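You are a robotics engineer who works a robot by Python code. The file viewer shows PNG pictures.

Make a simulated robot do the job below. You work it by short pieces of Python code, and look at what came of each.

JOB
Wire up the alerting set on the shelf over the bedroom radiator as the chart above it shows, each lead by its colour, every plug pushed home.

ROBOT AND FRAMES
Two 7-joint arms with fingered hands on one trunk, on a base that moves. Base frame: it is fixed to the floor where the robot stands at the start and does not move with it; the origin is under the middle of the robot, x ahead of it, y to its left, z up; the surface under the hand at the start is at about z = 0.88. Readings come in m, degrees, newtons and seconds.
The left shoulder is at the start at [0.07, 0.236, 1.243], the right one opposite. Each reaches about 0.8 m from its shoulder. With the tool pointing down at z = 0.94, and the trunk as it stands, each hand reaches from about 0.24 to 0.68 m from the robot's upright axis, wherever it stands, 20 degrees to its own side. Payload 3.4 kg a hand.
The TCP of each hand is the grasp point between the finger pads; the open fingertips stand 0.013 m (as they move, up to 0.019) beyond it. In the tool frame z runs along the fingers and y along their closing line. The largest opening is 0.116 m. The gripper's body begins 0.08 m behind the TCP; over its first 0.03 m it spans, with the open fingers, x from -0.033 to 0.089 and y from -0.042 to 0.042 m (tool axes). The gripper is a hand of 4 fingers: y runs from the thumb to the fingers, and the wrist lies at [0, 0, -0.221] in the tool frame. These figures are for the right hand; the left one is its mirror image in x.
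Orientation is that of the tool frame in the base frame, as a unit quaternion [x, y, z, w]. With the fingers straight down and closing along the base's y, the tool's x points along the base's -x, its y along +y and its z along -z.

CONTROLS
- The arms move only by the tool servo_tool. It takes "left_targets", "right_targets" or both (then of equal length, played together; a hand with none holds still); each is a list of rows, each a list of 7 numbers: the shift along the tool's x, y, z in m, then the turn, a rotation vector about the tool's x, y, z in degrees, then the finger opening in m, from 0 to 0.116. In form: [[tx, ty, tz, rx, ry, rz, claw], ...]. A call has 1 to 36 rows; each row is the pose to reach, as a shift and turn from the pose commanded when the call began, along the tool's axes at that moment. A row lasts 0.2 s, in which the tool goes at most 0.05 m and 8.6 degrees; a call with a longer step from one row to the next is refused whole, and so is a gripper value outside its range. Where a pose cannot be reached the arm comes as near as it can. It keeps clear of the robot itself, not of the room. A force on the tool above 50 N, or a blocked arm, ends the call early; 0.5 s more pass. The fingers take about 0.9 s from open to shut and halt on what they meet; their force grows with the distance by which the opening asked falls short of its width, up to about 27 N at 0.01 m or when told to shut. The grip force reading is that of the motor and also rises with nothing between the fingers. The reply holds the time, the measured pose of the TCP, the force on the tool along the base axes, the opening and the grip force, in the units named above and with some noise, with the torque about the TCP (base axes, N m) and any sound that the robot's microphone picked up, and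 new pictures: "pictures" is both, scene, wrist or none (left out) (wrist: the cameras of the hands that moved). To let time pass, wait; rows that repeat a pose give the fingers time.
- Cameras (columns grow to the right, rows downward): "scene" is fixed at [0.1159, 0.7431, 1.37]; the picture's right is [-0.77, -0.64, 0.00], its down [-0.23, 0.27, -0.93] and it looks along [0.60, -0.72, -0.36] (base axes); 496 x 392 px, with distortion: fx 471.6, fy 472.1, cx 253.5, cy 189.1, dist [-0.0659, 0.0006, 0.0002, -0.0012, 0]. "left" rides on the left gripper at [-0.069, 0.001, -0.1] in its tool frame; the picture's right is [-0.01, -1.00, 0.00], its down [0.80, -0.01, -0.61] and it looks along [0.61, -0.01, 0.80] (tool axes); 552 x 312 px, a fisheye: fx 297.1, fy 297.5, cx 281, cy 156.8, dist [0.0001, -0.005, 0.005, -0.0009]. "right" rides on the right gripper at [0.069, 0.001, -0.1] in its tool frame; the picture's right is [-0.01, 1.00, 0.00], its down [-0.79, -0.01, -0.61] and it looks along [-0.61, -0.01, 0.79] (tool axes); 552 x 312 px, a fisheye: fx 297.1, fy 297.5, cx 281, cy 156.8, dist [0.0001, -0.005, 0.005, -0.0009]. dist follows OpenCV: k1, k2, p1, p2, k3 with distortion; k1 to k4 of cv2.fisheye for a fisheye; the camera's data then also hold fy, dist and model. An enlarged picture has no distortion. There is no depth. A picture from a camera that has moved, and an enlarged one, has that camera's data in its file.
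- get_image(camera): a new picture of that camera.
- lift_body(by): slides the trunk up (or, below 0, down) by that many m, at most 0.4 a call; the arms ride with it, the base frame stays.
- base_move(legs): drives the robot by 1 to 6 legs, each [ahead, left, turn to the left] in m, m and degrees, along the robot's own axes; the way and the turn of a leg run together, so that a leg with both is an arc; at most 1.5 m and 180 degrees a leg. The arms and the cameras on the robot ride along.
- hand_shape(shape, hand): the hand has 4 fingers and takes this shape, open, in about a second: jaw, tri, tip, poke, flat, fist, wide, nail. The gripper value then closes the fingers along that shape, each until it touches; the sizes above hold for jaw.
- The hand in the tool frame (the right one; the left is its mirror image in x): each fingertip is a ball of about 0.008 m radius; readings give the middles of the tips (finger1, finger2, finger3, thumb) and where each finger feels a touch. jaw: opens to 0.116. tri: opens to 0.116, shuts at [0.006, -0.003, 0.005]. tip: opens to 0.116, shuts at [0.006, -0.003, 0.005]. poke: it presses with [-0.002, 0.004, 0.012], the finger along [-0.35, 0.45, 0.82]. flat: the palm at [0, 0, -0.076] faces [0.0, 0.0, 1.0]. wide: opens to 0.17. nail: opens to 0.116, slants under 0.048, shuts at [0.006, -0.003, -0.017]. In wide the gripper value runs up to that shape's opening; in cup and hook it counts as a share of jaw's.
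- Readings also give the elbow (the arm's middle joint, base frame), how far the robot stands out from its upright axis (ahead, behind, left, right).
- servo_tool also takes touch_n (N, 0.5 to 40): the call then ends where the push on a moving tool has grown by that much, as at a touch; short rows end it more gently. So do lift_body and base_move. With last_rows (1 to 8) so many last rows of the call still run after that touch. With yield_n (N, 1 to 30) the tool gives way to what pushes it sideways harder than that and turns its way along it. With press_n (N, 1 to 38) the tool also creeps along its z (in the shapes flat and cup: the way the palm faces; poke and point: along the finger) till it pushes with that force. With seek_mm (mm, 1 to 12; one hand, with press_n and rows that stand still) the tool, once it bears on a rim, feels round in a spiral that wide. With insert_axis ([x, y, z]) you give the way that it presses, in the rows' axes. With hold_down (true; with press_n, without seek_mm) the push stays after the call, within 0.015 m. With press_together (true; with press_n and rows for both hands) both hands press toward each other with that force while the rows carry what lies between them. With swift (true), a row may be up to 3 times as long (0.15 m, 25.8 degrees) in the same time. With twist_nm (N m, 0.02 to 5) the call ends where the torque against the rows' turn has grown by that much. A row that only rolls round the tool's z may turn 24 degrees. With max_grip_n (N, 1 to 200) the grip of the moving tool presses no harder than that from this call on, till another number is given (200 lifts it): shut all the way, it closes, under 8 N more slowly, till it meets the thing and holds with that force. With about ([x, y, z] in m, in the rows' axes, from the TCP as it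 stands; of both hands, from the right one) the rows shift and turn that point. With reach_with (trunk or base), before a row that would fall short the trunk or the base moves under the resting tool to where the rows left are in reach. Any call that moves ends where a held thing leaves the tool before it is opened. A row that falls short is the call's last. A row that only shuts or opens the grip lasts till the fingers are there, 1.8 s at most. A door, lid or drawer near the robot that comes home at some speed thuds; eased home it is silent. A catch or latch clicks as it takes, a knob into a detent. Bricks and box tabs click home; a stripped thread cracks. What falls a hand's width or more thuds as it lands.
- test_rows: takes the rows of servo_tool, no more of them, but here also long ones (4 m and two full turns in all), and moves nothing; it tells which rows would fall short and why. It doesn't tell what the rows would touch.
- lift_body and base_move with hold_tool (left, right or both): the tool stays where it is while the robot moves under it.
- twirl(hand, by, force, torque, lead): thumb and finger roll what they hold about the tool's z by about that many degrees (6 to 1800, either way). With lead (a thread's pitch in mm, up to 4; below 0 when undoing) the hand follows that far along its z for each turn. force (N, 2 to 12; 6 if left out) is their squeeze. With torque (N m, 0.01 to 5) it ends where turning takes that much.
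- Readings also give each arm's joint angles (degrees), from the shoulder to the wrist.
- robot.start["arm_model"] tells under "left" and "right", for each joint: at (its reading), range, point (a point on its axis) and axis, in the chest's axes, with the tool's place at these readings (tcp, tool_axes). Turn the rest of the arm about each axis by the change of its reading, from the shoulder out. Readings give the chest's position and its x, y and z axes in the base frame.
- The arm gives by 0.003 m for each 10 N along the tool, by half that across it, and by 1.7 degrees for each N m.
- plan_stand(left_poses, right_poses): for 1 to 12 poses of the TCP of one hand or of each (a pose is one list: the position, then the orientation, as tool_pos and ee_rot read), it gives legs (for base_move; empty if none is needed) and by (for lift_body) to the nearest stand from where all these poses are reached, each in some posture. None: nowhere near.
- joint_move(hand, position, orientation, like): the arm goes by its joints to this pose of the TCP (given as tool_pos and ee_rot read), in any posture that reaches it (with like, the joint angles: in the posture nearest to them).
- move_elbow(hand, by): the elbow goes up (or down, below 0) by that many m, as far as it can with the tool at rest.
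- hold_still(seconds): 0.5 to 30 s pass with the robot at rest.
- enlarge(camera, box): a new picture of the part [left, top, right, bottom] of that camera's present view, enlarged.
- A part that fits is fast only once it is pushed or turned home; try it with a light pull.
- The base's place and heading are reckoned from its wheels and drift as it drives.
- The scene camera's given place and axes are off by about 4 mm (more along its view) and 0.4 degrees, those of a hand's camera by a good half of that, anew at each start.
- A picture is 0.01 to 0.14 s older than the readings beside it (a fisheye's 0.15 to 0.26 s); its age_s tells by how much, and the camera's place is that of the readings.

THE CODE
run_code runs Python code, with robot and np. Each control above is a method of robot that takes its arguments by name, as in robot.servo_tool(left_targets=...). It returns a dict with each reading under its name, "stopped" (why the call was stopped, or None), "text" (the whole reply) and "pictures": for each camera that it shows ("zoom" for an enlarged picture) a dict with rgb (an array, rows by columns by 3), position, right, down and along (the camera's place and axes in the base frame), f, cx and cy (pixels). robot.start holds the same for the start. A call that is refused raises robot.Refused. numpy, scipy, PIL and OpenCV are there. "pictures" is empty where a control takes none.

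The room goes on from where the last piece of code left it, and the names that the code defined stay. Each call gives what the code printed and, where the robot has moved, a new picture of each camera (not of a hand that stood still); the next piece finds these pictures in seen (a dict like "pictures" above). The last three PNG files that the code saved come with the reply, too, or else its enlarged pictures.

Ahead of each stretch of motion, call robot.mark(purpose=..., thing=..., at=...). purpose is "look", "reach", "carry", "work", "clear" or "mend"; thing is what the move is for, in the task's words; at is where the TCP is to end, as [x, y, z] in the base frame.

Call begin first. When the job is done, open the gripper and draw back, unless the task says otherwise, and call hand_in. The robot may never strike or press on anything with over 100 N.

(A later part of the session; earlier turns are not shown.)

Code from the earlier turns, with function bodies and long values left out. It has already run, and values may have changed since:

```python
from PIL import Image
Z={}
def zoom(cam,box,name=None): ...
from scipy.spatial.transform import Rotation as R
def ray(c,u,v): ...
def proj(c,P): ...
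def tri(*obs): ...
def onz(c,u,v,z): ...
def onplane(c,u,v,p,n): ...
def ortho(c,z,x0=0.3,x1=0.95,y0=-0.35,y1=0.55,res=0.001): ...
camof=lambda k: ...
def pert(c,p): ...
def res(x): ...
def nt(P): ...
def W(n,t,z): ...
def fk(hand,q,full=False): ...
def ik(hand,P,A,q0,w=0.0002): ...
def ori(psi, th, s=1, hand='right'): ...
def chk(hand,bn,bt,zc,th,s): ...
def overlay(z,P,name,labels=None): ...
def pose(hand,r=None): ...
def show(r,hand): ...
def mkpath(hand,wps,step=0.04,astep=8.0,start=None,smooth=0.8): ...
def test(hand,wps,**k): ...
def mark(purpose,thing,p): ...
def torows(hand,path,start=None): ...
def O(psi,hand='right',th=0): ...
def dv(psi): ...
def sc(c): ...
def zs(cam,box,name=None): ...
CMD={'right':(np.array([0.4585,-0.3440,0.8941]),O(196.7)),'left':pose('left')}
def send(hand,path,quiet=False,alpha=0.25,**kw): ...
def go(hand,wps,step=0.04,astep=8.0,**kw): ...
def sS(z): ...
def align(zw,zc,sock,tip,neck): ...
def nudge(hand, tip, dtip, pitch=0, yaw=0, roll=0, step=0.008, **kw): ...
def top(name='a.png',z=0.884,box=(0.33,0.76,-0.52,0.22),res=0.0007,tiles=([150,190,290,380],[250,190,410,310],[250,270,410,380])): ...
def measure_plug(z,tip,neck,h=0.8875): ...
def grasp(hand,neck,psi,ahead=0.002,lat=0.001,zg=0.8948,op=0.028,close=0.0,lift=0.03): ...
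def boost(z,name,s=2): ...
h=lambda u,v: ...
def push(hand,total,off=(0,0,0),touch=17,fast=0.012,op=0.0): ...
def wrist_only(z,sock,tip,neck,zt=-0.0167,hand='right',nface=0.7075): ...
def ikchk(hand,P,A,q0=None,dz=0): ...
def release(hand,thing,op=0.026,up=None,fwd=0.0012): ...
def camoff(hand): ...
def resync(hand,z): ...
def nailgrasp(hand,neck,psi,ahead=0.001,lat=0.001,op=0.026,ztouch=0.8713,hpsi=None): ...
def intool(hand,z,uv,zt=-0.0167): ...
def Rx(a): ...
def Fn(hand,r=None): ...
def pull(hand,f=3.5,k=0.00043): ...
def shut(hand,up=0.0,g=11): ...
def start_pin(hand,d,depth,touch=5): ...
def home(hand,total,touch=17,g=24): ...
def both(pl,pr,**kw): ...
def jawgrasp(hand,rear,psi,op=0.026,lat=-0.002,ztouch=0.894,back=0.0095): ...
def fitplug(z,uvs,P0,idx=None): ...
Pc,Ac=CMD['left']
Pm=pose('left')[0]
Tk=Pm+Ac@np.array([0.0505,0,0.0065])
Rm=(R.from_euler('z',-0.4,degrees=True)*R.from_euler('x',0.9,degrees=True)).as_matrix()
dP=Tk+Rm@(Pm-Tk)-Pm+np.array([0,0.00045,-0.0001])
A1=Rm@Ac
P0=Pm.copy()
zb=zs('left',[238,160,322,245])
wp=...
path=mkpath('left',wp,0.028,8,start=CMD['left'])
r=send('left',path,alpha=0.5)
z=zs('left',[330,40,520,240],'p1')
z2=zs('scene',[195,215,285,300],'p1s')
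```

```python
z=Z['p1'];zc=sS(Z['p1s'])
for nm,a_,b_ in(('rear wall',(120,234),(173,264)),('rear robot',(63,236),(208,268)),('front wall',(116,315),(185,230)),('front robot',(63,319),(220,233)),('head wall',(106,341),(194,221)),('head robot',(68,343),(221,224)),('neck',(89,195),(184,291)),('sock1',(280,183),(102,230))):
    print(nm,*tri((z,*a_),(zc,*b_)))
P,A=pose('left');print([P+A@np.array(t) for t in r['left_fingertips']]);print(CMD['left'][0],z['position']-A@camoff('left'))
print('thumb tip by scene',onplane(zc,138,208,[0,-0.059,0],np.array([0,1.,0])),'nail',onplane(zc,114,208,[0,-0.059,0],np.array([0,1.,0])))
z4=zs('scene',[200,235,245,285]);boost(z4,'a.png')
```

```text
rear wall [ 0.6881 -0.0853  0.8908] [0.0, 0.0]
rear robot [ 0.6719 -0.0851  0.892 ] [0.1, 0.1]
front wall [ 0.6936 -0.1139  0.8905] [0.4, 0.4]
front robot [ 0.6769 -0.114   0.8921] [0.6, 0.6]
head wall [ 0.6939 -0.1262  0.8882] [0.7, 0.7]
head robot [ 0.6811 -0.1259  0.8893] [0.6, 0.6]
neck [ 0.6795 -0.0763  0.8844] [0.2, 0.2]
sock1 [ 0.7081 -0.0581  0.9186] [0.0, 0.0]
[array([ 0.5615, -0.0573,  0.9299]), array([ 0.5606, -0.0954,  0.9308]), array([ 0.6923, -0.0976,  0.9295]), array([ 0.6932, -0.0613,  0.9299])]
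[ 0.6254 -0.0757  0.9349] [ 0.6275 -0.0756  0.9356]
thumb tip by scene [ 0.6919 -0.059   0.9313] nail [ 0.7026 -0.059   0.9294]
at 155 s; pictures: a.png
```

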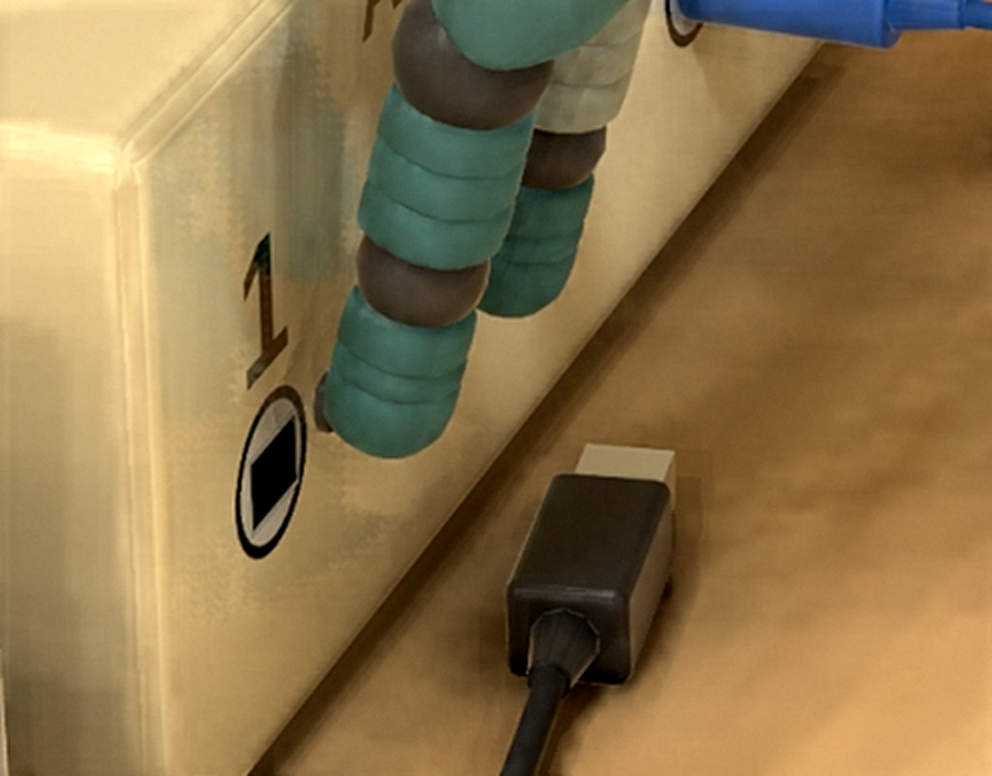

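```python
CMD['left']=(np.array([0.6266,-0.0764,0.935]),CMD['left'][1])
Pc,Ac=CMD['left'];Pd=np.array([0.6283,-0.0764,0.912])
path=mkpath('left',[(Pd,Ac,0.116)],step=0.005,start=CMD['left'])+[(Pd-[0,0,0.0012*i],Ac,0.116) for i in range(1,14)]
mark('work','black lead, other plug: rake it out from the box',[0.607,-0.076,0.905])
r=send('left',path,touch_n=2.5)
z=zs('left',[350,70,470,220],'p1')
z4=zs('scene',[200,245,245,290]);boost(z4,'a.png');boost(z,'b.png')
```

```text
t 159.4 stopped None | left P [ 0.6285 -0.0759  0.8973] z [ 0.003 -0.005 -1.   ] y [-1.     0.014 -0.003] F [ 0.1  0.2 -0.6] T [ 0.05 -0.02 -0.01] open 0.1151 grip 0.0
   tips [[-0.0186, 0.0658, 0.0055], [0.019, 0.0659, 0.0039], [0.0191, -0.0658, 0.0053], [-0.0184, -0.0658, 0.0037]] q [83.5, 13.3, -102.1, 67.4, -90.9, 74.6, 53.9] chest z 1.236
    ["left joints allow a turn about the tool's z of: [220.0, -120.0]"]
   meas-cmd mm [0.2 0.5 0.9] deg [-0.24 -0.16  0.19]
at 159 s; pictures: scene, left, a.png, b.png
```

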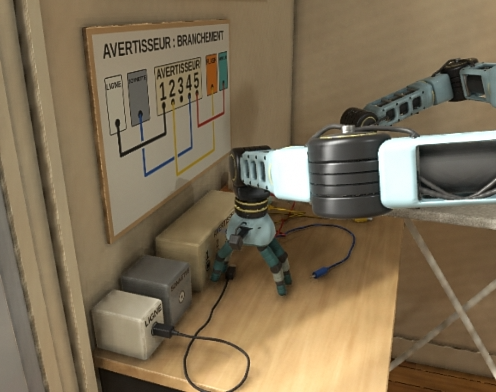

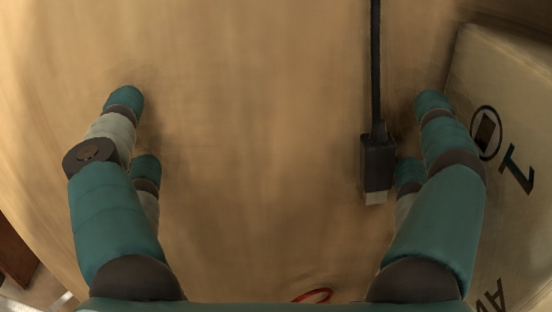

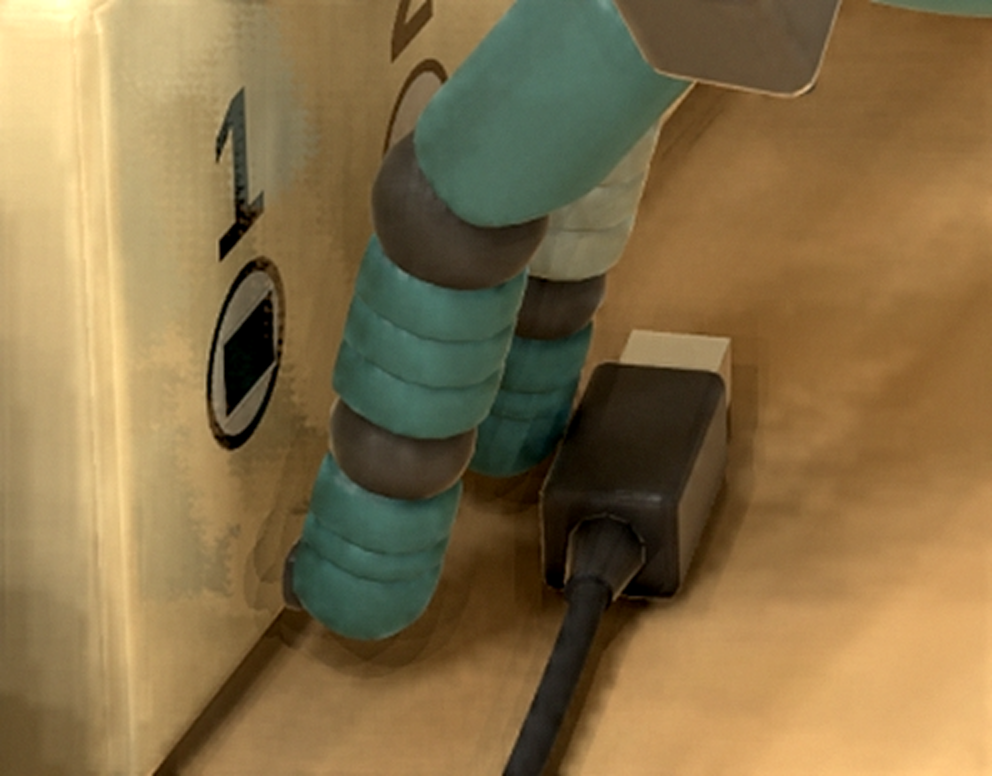

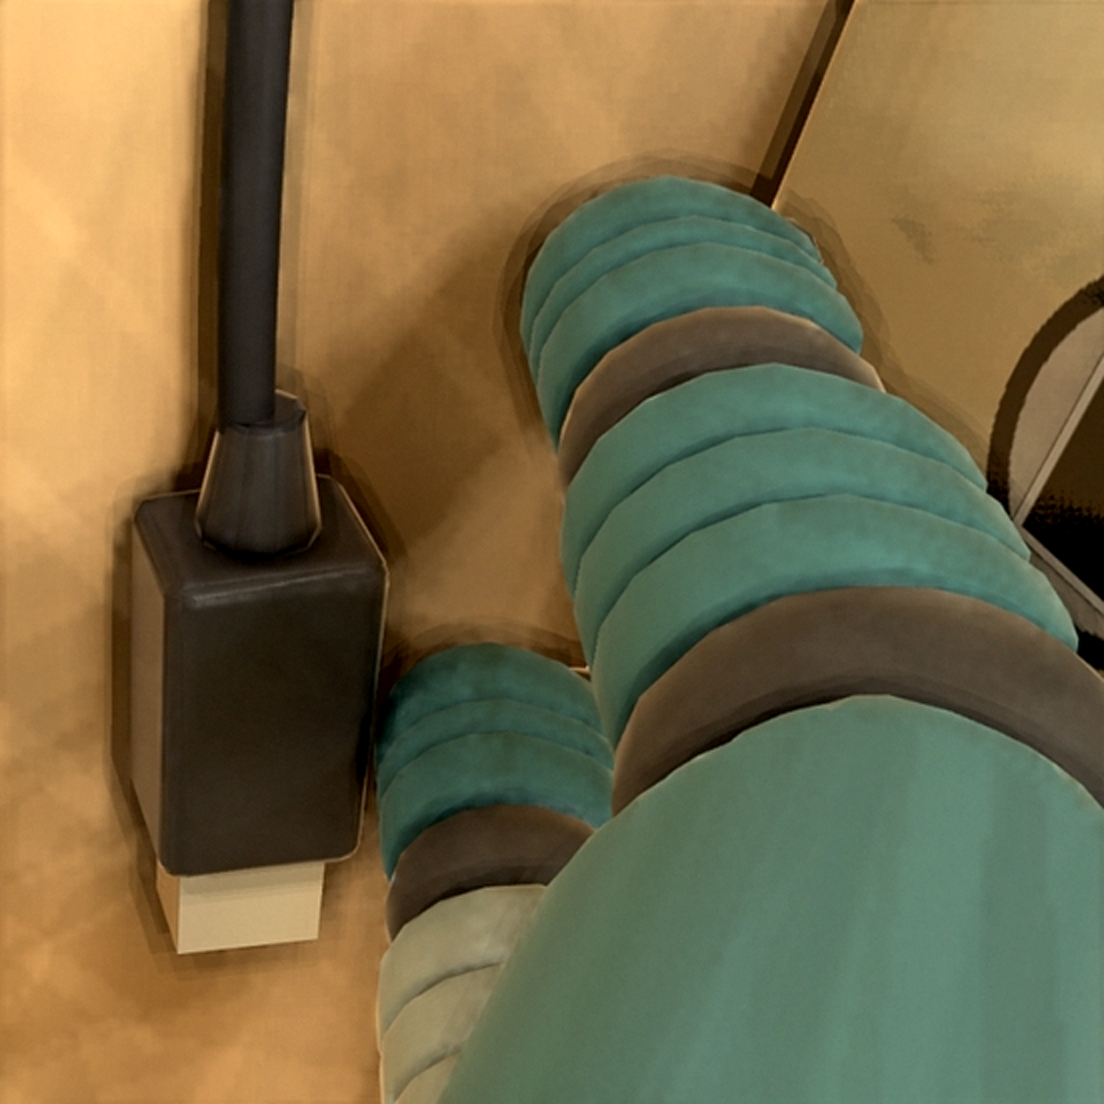

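```python
Pc,Ac=CMD['left']
path=[(Pc+[-0.0006*i,0.0003*i,0],Ac,0.116-0.0105*i) for i in range(1,9)]
r=send('left',path,alpha=0.3)
z=zs('left',[220,90,350,230],'p1')
z4=zs('scene',[225,245,295,305]);
```

```text
t 163.3 stopped None | left P [ 0.624  -0.0731  0.8973] z [ 0.003 -0.005 -1.   ] y [-1.     0.014 -0.003] F [-0.1  0.1 -0.6] T [ 0.02  0.   -0.01] open 0.0303 grip 0.1
   tips [[-0.0192, 0.021, 0.0043], [0.0192, 0.0205, 0.0034], [0.0184, -0.0218, 0.004], [-0.0182, -0.0232, 0.0038]] q [83.6, 14.4, -102.3, 69.3, -91.2, 74.4, 54.9] chest z 1.236
    ["left joints allow a turn about the tool's z of: [220.0, -110.0]"]
   meas-cmd mm [0.4 0.8 0.7] deg [-0.18 -0.12  0.14]
at 163 s; pictures: scene, left, 294_zoom.png, 295_zoom.png
```

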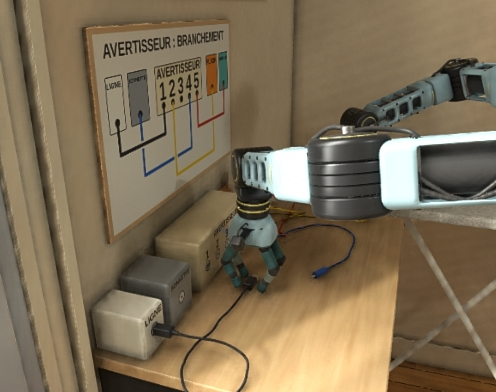

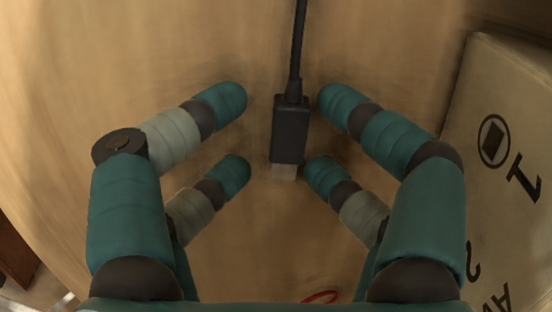

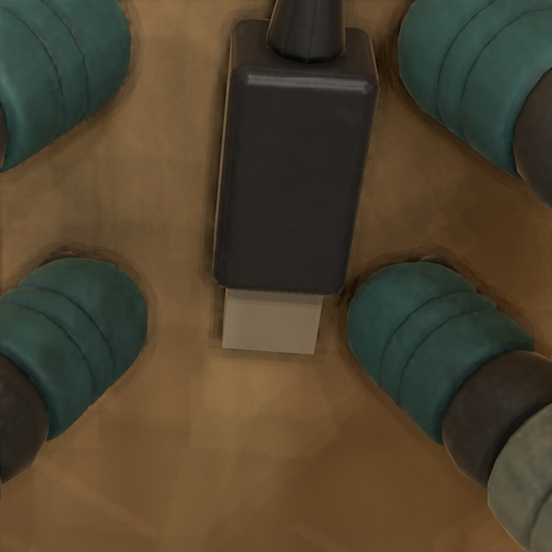

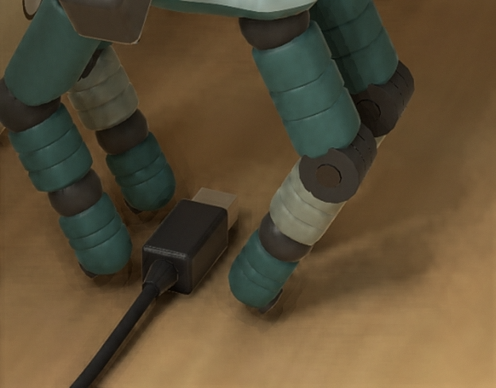

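```python
z=resync('left',Z['p1'])
a,b,psi=measure_plug(z,(279,291),(307,82),h=0.8947)
A=O(psi,'left');Pg=b-0.0095*dv(psi)-0.002*A[:,1];Pg[2]=0.8955;Pc,Ac=CMD['left'];print(Pg,Pc)
mark('reach','black lead, other plug',Pg)
Pmid=Pc+0.3*(Pg-Pc);Pmid[0]=Pc[0]+0.003
path=mkpath('left',[(Pmid,O(psi*0.5-45.5,'left'),0.031),(Pg,A,0.03)],step=0.006,astep=3,start=CMD['left'])
r=send('left',path,touch_n=4,alpha=0.3)
z=zs('left',[200,90,360,230],'p2')
```

```text
tip [ 0.6269 -0.0857  0.8947] neck [ 0.6296 -0.0583  0.8947] len 0.0275 psi -95.7
[ 0.6326 -0.0491  0.8955] [ 0.6251 -0.0722  0.8974]
t 165.3 stopped None | left P [ 0.6318 -0.0495  0.8962] z [-0.001 -0.003 -1.   ] y [-0.995  0.103  0.   ] F [-0.2 -0.6 -0.7] T [ 0.03 -0.    0.02] open 0.0312 grip 0.1
   tips [[-0.0186, 0.0232, 0.0046], [0.0184, 0.0234, 0.0046], [0.019, -0.0226, 0.0052], [-0.0182, -0.0232, 0.0038]] q [83.6, 17.1, -102.2, 69.3, -90.9, 74.5, 47.0] chest z 1.236
    ["left joints allow a turn about the tool's z of: [210.0, -120.0]"]
   meas-cmd mm [-0.8 -0.4  0.7] deg [-0.16  0.04 -0.19]
at 165 s; pictures: scene, left, 298_zoom.png
```

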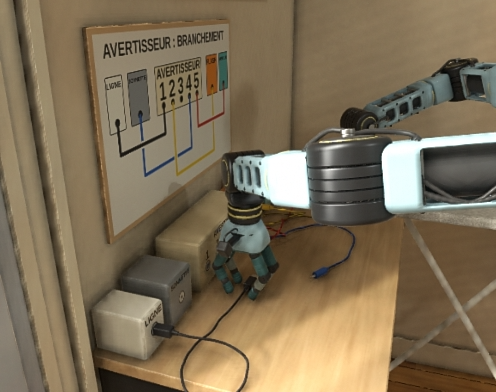

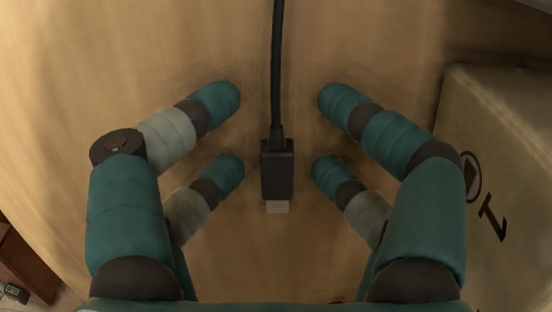

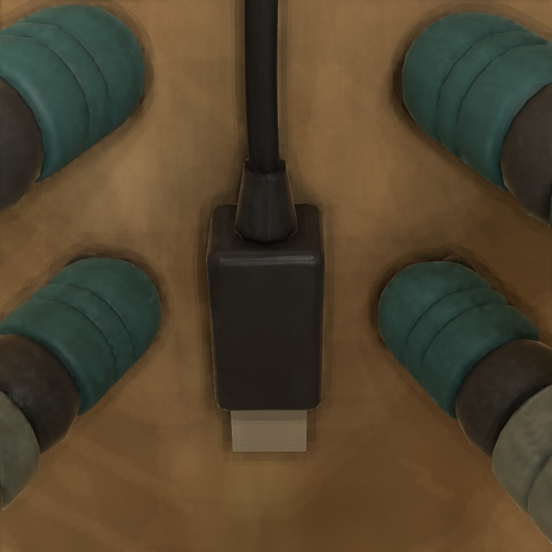

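```python
Pc,Ac=CMD['left'];P1=Pc-0.002*dv(psi)+[0,0,-0.0008]
r=send('left',[(P1,Ac,0.02),(P1,Ac,0.0),(P1,Ac,0.0),(P1,Ac,0.0)],max_grip_n=12,alpha=0.3)
z=zs('left',[200,90,360,230],'p3')
```

```text
t 167.5 stopped None | left P [ 0.632  -0.0482  0.8955] z [ 0.  0. -1.] y [-0.995  0.103  0.   ] F [ 0.2 -0.4  2.3] T [ 0.04 -0.06 -0.03] open 0.0 grip 12.3
   tips [[-0.0194, 0.0058, 0.006], [0.0189, 0.0123, 0.0042], [0.0191, -0.0144, 0.0045], [-0.0175, -0.0077, 0.0061]] q [83.5, 17.3, -102.3, 69.4, -91.0, 74.4, 46.9] chest z 1.236
    ['left_mean force: [0.92, 0.16, 2.52]', 'left_touch: [-, [0.0188, 0.0074, 0.0041], [0.0179, -0.0083, 0.0028], [-0.0191, -0.0083, 0.0131]]', 'right_mean force: [-0.04, 0.15, 0.0]', "left joints allow a turn about the tool's z of: [210.0, -120.0]"]
   meas-cmd mm [-0.6 -1.   0.6] deg [ 0.05 -0.01 -0.14]
at 168 s; pictures: scene, left, 301_zoom.png
```

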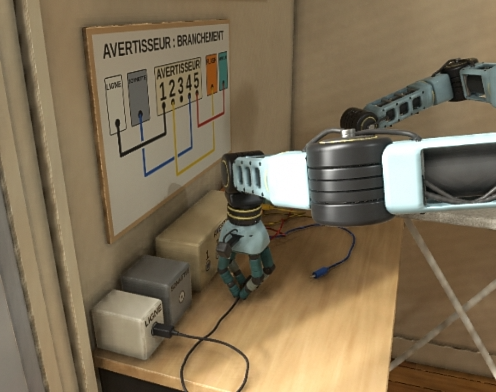

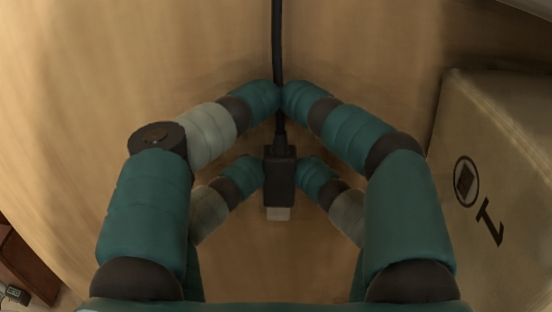

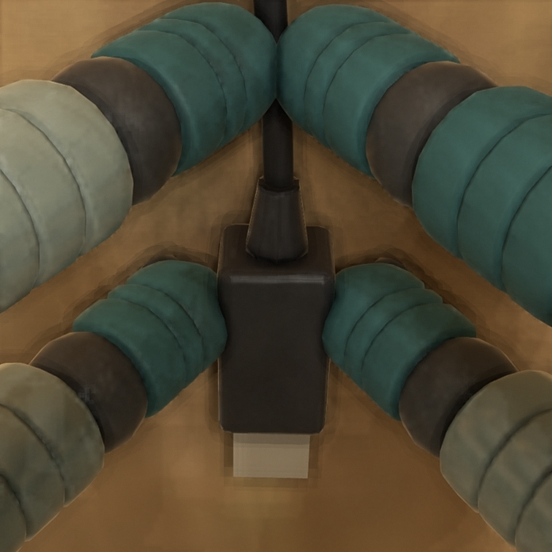

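```python
Pc,Ac=CMD['left'];Af=O(1.3,'left',th=-2.0);Pf=np.array([0.6475,-0.0555,0.929])
wp=[(Pc+[-0.002,0,0.016],Ac,0.0),([0.612,-0.045,0.935],O(-55,'left'),0.0),(Pf+[-0.02,0,0.001],Af,0.0),(Pf,Af,0.0)]
path=mkpath('left',wp,0.014,7.5,start=CMD['left']);print(len(path),Pf,robot.test_rows(left_targets=torows('left',path,CMD['left']))['text'][:200])
mark('carry','black lead plug to socket 1',Pf)
r=send('left',path,alpha=0.3)
z=zs('left',[220,125,340,255],'i1')
z2=zs('scene',[195,238,255,282],'i1s');boost(z2,'a.png');boost(z,'b.png')
```

```text
17 [ 0.6475 -0.0555  0.929 ] every row is in reach
left fingertips at the last pose, as now bent (base frame): [[0.608, 0.17, 0.923], [0.645, 0.179, 0.924], [0.635, 0.203, 0.924], [0.603, 0.183, 0.923]]
t 171.5 stopped None | left P [ 0.6469 -0.0559  0.9279] z [-0.034  0.002 -0.999] y [ 0.021 -1.    -0.003] F [0.3 0.7 0.1] T [-0.01 -0.01  0.01] open 0.0 grip 12.3
   tips [[-0.0194, 0.0058, 0.006], [0.0189, 0.0123, 0.0042], [0.0191, -0.0144, 0.0045], [-0.0175, -0.0077, 0.0061]] q [87.5, 13.6, -101.7, 62.7, -85.1, 79.2, 139.9] chest z 1.2303
    ['left_touch: [-, [0.0191, 0.0068, 0.0031], [0.0199, -0.0099, 0.0037], -]', "left joints allow a turn about the tool's z of: [310.0, -30.0]"]
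   meas-cmd mm [-0.6 -0.4 -1.1] deg [ 0.16 -0.04 -0.12]
at 172 s; pictures: scene, left, a.png, b.png
```

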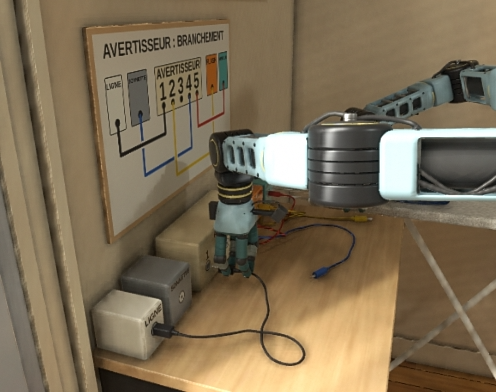

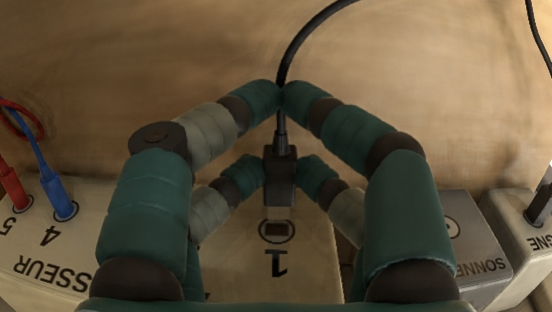

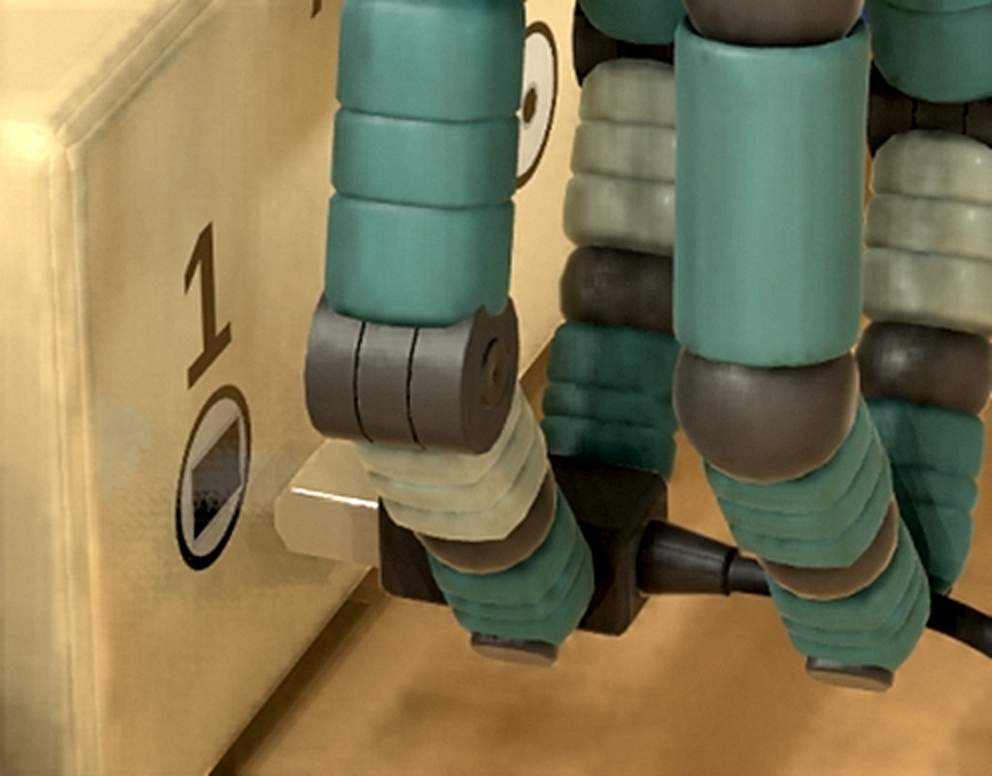

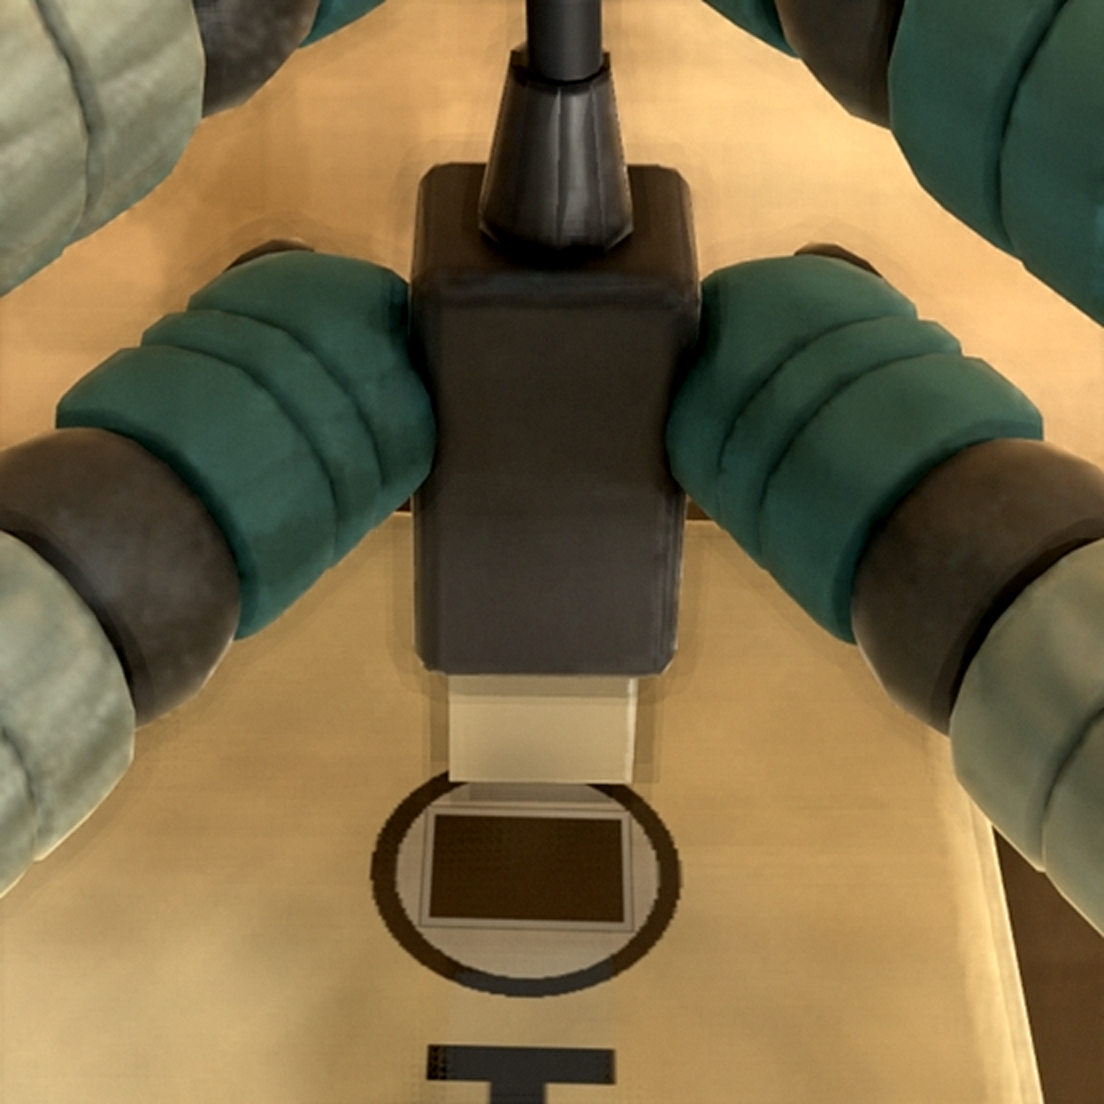

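```python
z=Z['i1'];zc=sS(Z['i1s'])
Hc,e1=tri((z,*h(632,783)),(zc,*h(292,489)));Sc,e2=tri((z,*h(624,922)),(zc,*h(193,468)));Sm,e3=tri((z,*h(527,868)),(zc,*h(216,478)));Nk,e4=tri((z,*h(560,64)),(zc,*h(731,571)))
print(Hc,e1,Sc,e2,Sm,e3,Nk,e4)
Hb=onplane(zc,*h(378,504),[0,Hc[1],0],np.array([0,1.,0]));Ha=onplane(zc,*h(292,489),[0,Hc[1],0],np.array([0,1.,0]));print('edge',Ha,Hb,np.degrees(np.arctan2(Ha[2]-Hb[2],Ha[0]-Hb[0])))
print('head bottom',onplane(zc,*h(288,549),[0,Hc[1],0],np.array([0,1.,0])),'nose',onplane(zc,*h(276,520),[0,Hc[1],0],np.array([0,1.,0])))
Hr=onz(z,*h(449,781),Hc[2]);Hc2=onz(z,*h(632,783),Hc[2]);print(Hr,Hc2)
Sr=onz(z,*h(429,918),Sc[2]);Sc2=onz(z,*h(624,922),Sc[2]);print(Sr,Sc2)
Tk=(Hr+Hc2)/2-[0,0,0.004];N2=onz(z,*h(560,64),Nk[2]);d=Tk-N2;print('yaw',np.degrees(np.arctan2(d[1],d[0])),'pitch',np.degrees(np.arcsin(d[2]/np.linalg.norm(d))),np.linalg.norm(d))
print('sock-head top edge mm',((Sr+Sc2)/2-(Hr+Hc2)/2)*1000)
```

```text
[ 0.6942 -0.0478  0.9262] [0.7, 0.7] [ 0.7062 -0.0477  0.9269] [0.8, 0.8] [ 0.7064 -0.054   0.9222] [0.9, 0.9] [ 0.6446 -0.0539  0.9217] [1.0, 1.0]
edge [ 0.6938 -0.0478  0.9257] [ 0.6834 -0.0478  0.9257] -0.05861069182398347
head bottom [ 0.6945 -0.0478  0.9178] nose [ 0.6959 -0.0478  0.9213]
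[ 0.6952 -0.0593  0.9262] [ 0.6951 -0.0479  0.9262]
[ 0.7074 -0.0606  0.9269] [ 0.7075 -0.0478  0.9269]
yaw 0.33153196597994394 pitch 0.6018430776465198 0.049373711515129225
sock-head top edge mm [12.2786 -0.5888  0.7043]
at 172 s; pictures: none, as the robot has not moved
```

```python
mark('work','black lead plug into socket 1',[0.670,-0.0565,0.9285])
dep=start_pin('left',np.array([0.0103,-0.0006,0.0003]),0.0065,touch=5)
z=zs('left',[238,160,322,245],'i1')
z2=zs('scene',[195,238,255,282],'i1s');boost(z2,'a.png');Image.fromarray(z['rgb']).save('b.png')
```

```text
t 173.6 stopped None | left P [ 0.6636 -0.0576  0.9284] z [-0.037  0.    -0.999] y [ 0.023 -1.    -0.001] F [-4.2  0.8 -0.1] T [0.02 0.03 0.  ] open 0.0 grip 11.6
   tips [[-0.0194, 0.0058, 0.006], [0.0189, 0.0123, 0.0042], [0.0189, -0.0132, 0.0045], [-0.0175, -0.0077, 0.0061]] q [86.7, 9.6, -101.1, 54.2, -84.4, 80.1, 135.5] chest z 1.2298
    ['left_touch: [-, [0.0198, 0.0066, 0.0036], [0.0191, -0.0099, 0.0042], -]', "left joints allow a turn about the tool's z of: [300.0, -40.0]"]
   meas-cmd mm [-0.5 -1.4 -0.6] deg [0.02 0.11 0.05]
advance mm [16.7 -1.7  0.5]
at 175 s; pictures: scene, left, a.png, b.png
```

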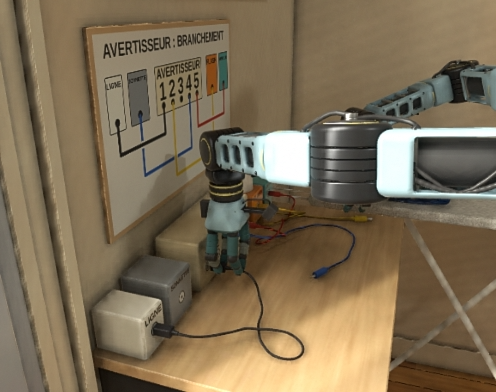

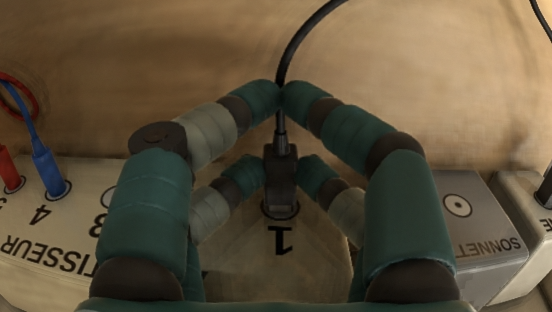

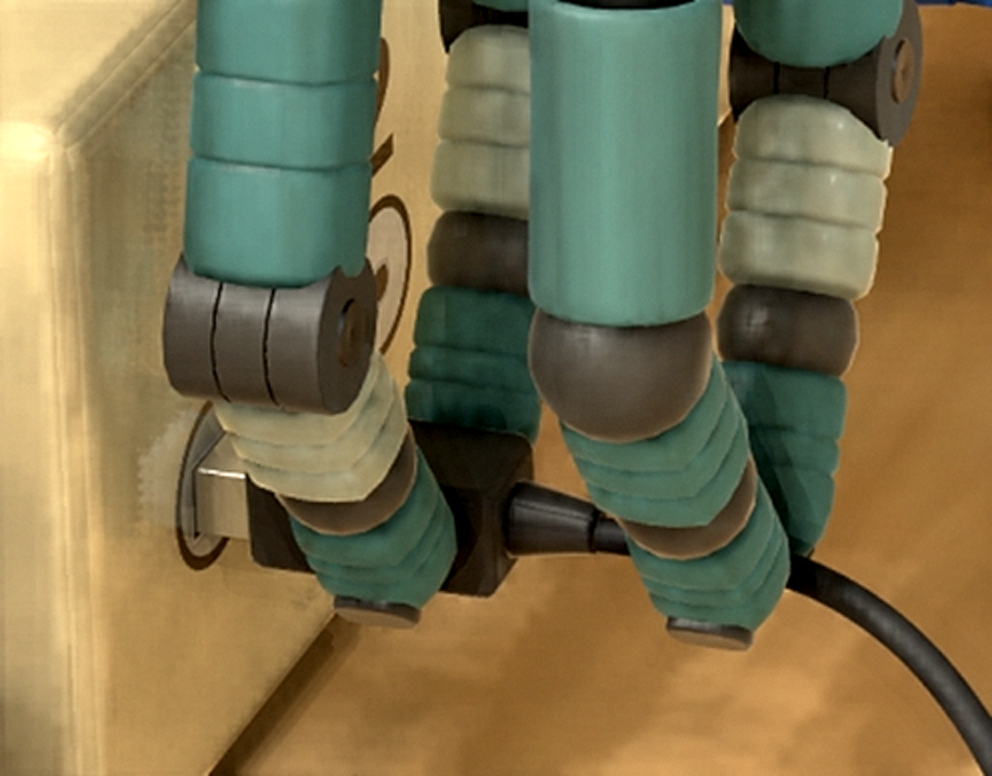

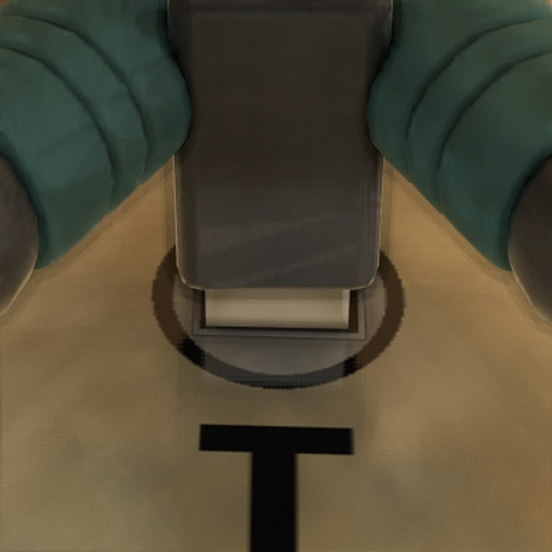

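```python
r=home('left',0.0128,g=24)
z=zs('left',[238,160,322,245],'i1')
if 'snap' in r['text'] or 'click' in r['text']:
    r=pull('left',f=4)
zb=zs('left',[238,160,322,245])
Image.fromarray(np.hstack([z['rgb'],zb['rgb']])).save('b.png')
top()
z2=zs('scene',[300,258,345,288],'p1s');Image.fromarray(z2['rgb']).save('c.png')
```

```text
t 179.9 stopped None | left P [ 0.6713 -0.0567  0.9285] z [-0.04   0.003 -0.999] y [ 0.025 -1.    -0.004] F [-15.9   1.5   1. ] T [0.04 0.05 0.01] open 0.0 grip 24.0
   tips [[-0.0193, 0.005, 0.0048], [0.0185, 0.0105, 0.0035], [0.0198, -0.0143, 0.0042], [-0.0186, -0.0049, 0.0048]] q [85.9, 6.6, -100.8, 47.6, -83.8, 80.7, 131.9] chest z 1.2301
    ['left_touch: [-, [0.0186, 0.0068, 0.004], [0.0193, -0.0089, 0.0038], -]', "left joints allow a turn about the tool's z of: [300.0, -40.0]", 'heard: snap']
   meas-cmd mm [-5.7 -0.5 -0.5] deg [0.17 0.31 0.16]
advance mm [7.6 0.9 0.1]
t 180.6 stopped None | left P [ 0.6691 -0.0569  0.9288] z [-0.032  0.002 -0.999] y [ 0.021 -1.    -0.002] F [ 3.   0.2 -0.6] T [ 0.   -0.04 -0.08] open 0.0 grip 23.9
   tips [[-0.0193, 0.005, 0.0048], [0.0185, 0.0105, 0.0035], [0.0198, -0.0143, 0.0042], [-0.0186, -0.0049, 0.0048]] q [86.6, 8.9, -101.0, 52.3, -84.4, 80.0, 134.3] chest z 1.2292
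    ['left_touch: [-, [0.0183, 0.0067, 0.0038], [0.0188, -0.0082, 0.004], -]', "left joints allow a turn about the tool's z of: [300.0, -40.0]"]
   meas-cmd mm [ 0.7 -0.7 -0.2] deg [ 0.09 -0.14 -0.08]
back 8.5 mm, moved [-2.1 -0.2  0.3] F [ 2.9878  0.2304 -0.6   ]
at 181 s; pictures: scene, left, b.png, a.png, c.png
```

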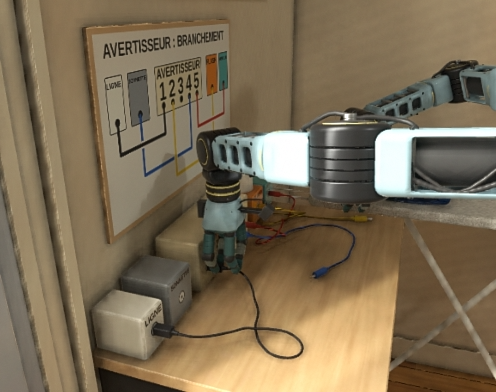

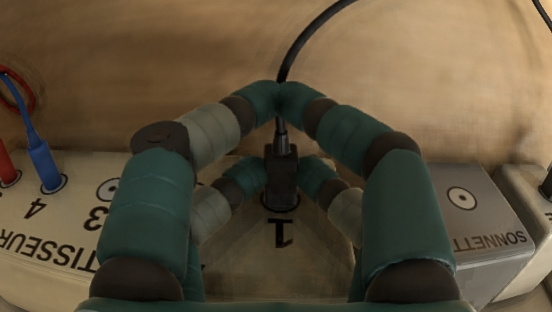

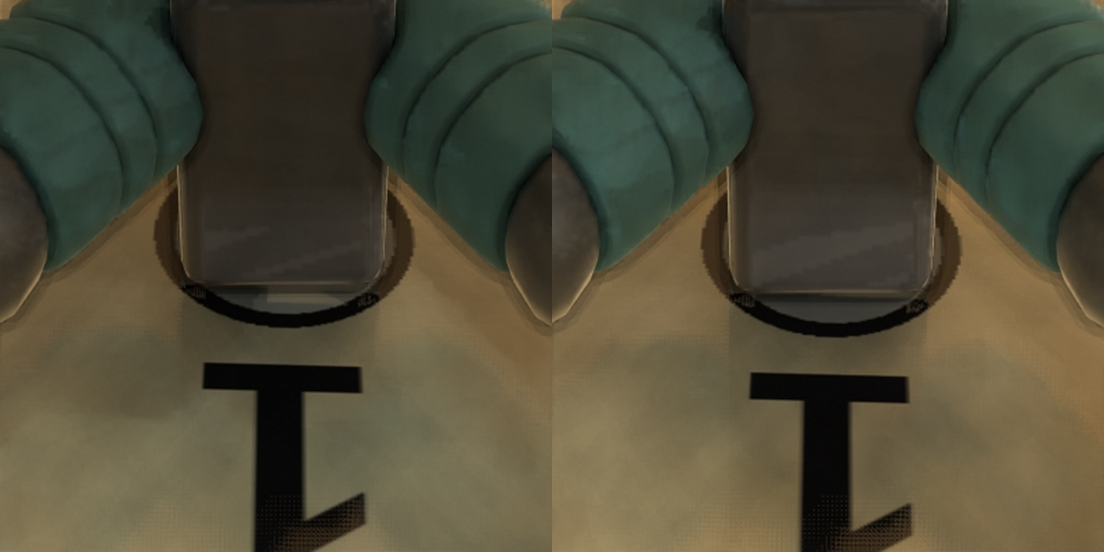

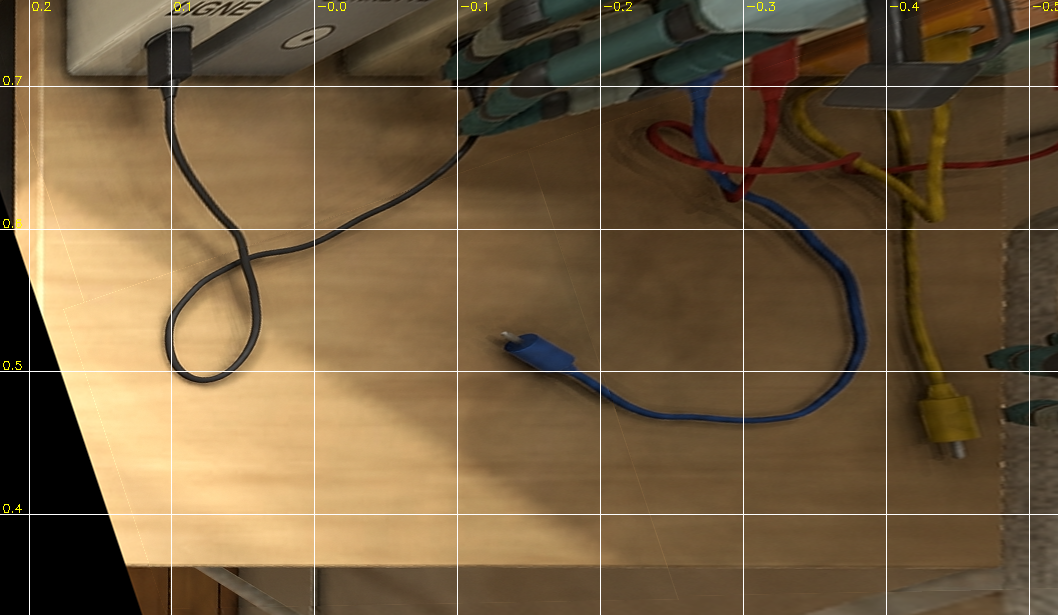

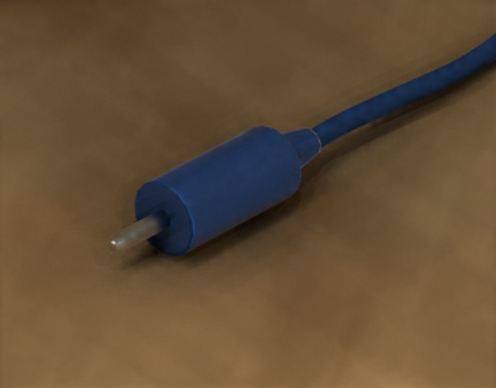

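```python
a_b,b_b,psi_b=measure_plug(sS(Z['p1s']),(112,243),(316,141),h=0.888)
r=release('left','black lead plug in socket 1',op=0.028);print(r['stopped'],r['left_contact_force'],r['left_opening'])
wp=[([0.60,-0.02,0.99],O(0,'left'),0.04),([0.43,0.13,1.02],O(-15,'left'),0.06)]
path=mkpath('left',wp,0.035,8,start=CMD['left']);print(len(path),robot.test_rows(left_targets=torows('left',path,CMD['left']))['text'][:200])
mark('clear','black lead plug in socket 1',wp[-1][0])
r=send('left',path,alpha=0.5)
print(r['left_elbow'],nt(r['left_elbow']),r['stands out'])
zy=zs('right',[220,85,340,225],'py')
z2=zs('scene',[140,200,330,370])
```

```text
tip [ 0.5258 -0.1266  0.888 ] neck [ 0.498  -0.1726  0.888 ] len 0.0537 psi 58.9
None [-0.1, -0.3, 0.1] 0.029
10 every row is in reach
left fingertips at the last pose, as now bent (base frame): [[0.337, 0.251, 1.014], [0.374, 0.257, 1.014], [0.369, 0.3, 1.014], [0.333, 0.296, 1.014]]
t 185.0 stopped None | left P [0.431  0.1314 1.0188] z [-0.001  0.003 -1.   ] y [-0.257 -0.966 -0.002] F [-0.2  0.1  0.8] T [-0.01 -0.03  0.  ] open 0.0594 grip 0.1
   tips [[-0.0193, 0.0379, 0.0046], [0.0197, 0.0383, 0.0047], [0.0184, -0.037, 0.0048], [-0.0181, -0.0381, 0.0044]] q [100.9, 78.1, -98.9, 137.1, -87.4, 89.6, 133.8] chest z 1.2305
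    ["left joints allow a turn about the tool's z of: [300.0, -30.0]"]
   meas-cmd mm [ 1.   1.4 -1.2] deg [0.14 0.07 0.12]
[0.0927, 0.4374, 1.2426] [0.2453 0.3738 1.2426] [0.49, 0.263, 0.562, 0.559]
at 185 s; pictures: scene, left, 325_zoom.png, 326_zoom.png
```

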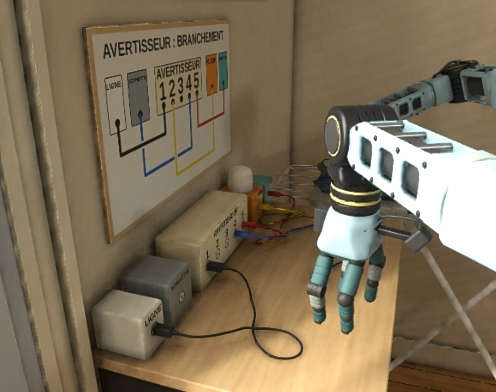

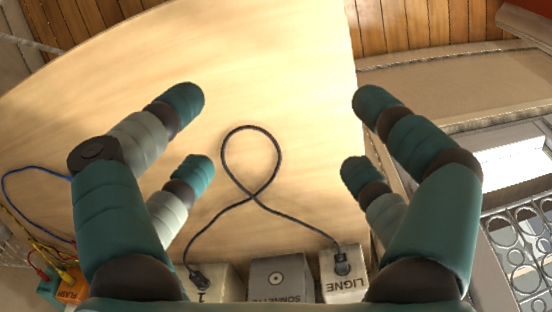

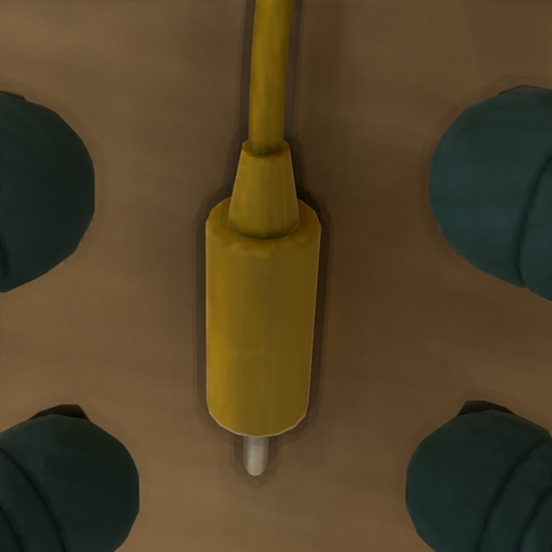

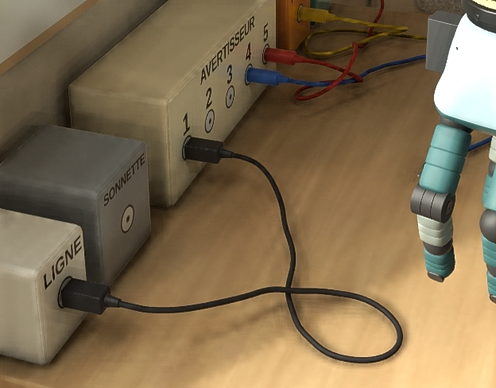

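```python
z=resync('right',Z['py'])
a,b,psi=measure_plug(z,(256,471),(265,150),h=0.888)
mark('reach','yellow lead, other plug',[b[0],b[1],0.8713])
r=nailgrasp('right',b,psi,ahead=0.0,lat=0.0008,op=0.024)
if r['stopped'] and abs(pose('right')[0][2]-0.8713)<0.003:
    r=shut('right')
z=zs('right',[190,70,370,260],'p3')
```

```text
tip [ 0.4354 -0.4416  0.888 ] neck [ 0.4879 -0.4271  0.888 ] len 0.0545 psi -164.6
t 188.2 stopped stopped in row 13 (right hand): the force on the tool changed by as much as was asked; the commanded pose now lies on the row's line, as far along as the tool got | right P [ 0.4875 -0.428   0.8714] z [-0.    -0.002 -1.   ] y [ 0.264 -0.965  0.002] F [0.3 1.1 2.6] T [0.03 0.01 0.04] open 0.0244 grip 0.0
   tips [[0.0191, 0.0196, -0.0171], [-0.0193, 0.0195, -0.018], [-0.0193, -0.0205, -0.0167], [0.0189, -0.0196, -0.0181]] q [76.1, 72.8, -100.0, 115.3, -104.4, 71.0, -59.9] chest z 1.2296
    ['right_touch: [[0.0182, 0.0184, -0.008], -, [-0.0177, -0.018, -0.0079], [0.0186, -0.0182, -0.0082]]', "right joints allow a turn about the tool's z of: [230.0, -110.0]", "stopped in row 13 (right hand): the force on the tool changed by as much as was asked; the commanded pose now lies on the row's line, as far along as the tool got"]
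   meas-cmd mm [-0.6 -0.2  6.1] deg [-0.11  0.01 -0.13]
t 189.2 stopped None | right P [ 0.4874 -0.4282  0.8713] z [-0.002 -0.002 -1.   ] y [ 0.264 -0.965  0.001] F [ 0.3 -1.3  2.5] T [ 0.05 -0.03  0.01] open 0.0031 grip 0.0
   tips [[0.0188, 0.008, -0.0169], [-0.0194, 0.0137, -0.0164], [-0.0191, -0.0134, -0.0169], [0.019, -0.0073, -0.0167]] q [76.1, 72.7, -100.0, 115.3, -104.4, 71.1, -59.9] chest z 1.2296
    ['left_mean force: [-0.32, -0.13, 0.19]', 'right_mean force: [-0.11, 0.1, 2.16]', 'right_touch: [[0.0184, 0.0048, -0.0087], [-0.0179, 0.0073, -0.0152], [-0.0177, -0.0079, -0.0139], [0.0203, -0.004, -0.0082]]', "right joints allow a turn about the tool's z of: [230.0, -110.0]"]
   meas-cmd mm [-0.1 -0.2 -0.1] deg [-0.06  0.12 -0.08]
at 189 s; pictures: scene, right, 330_zoom.png
```

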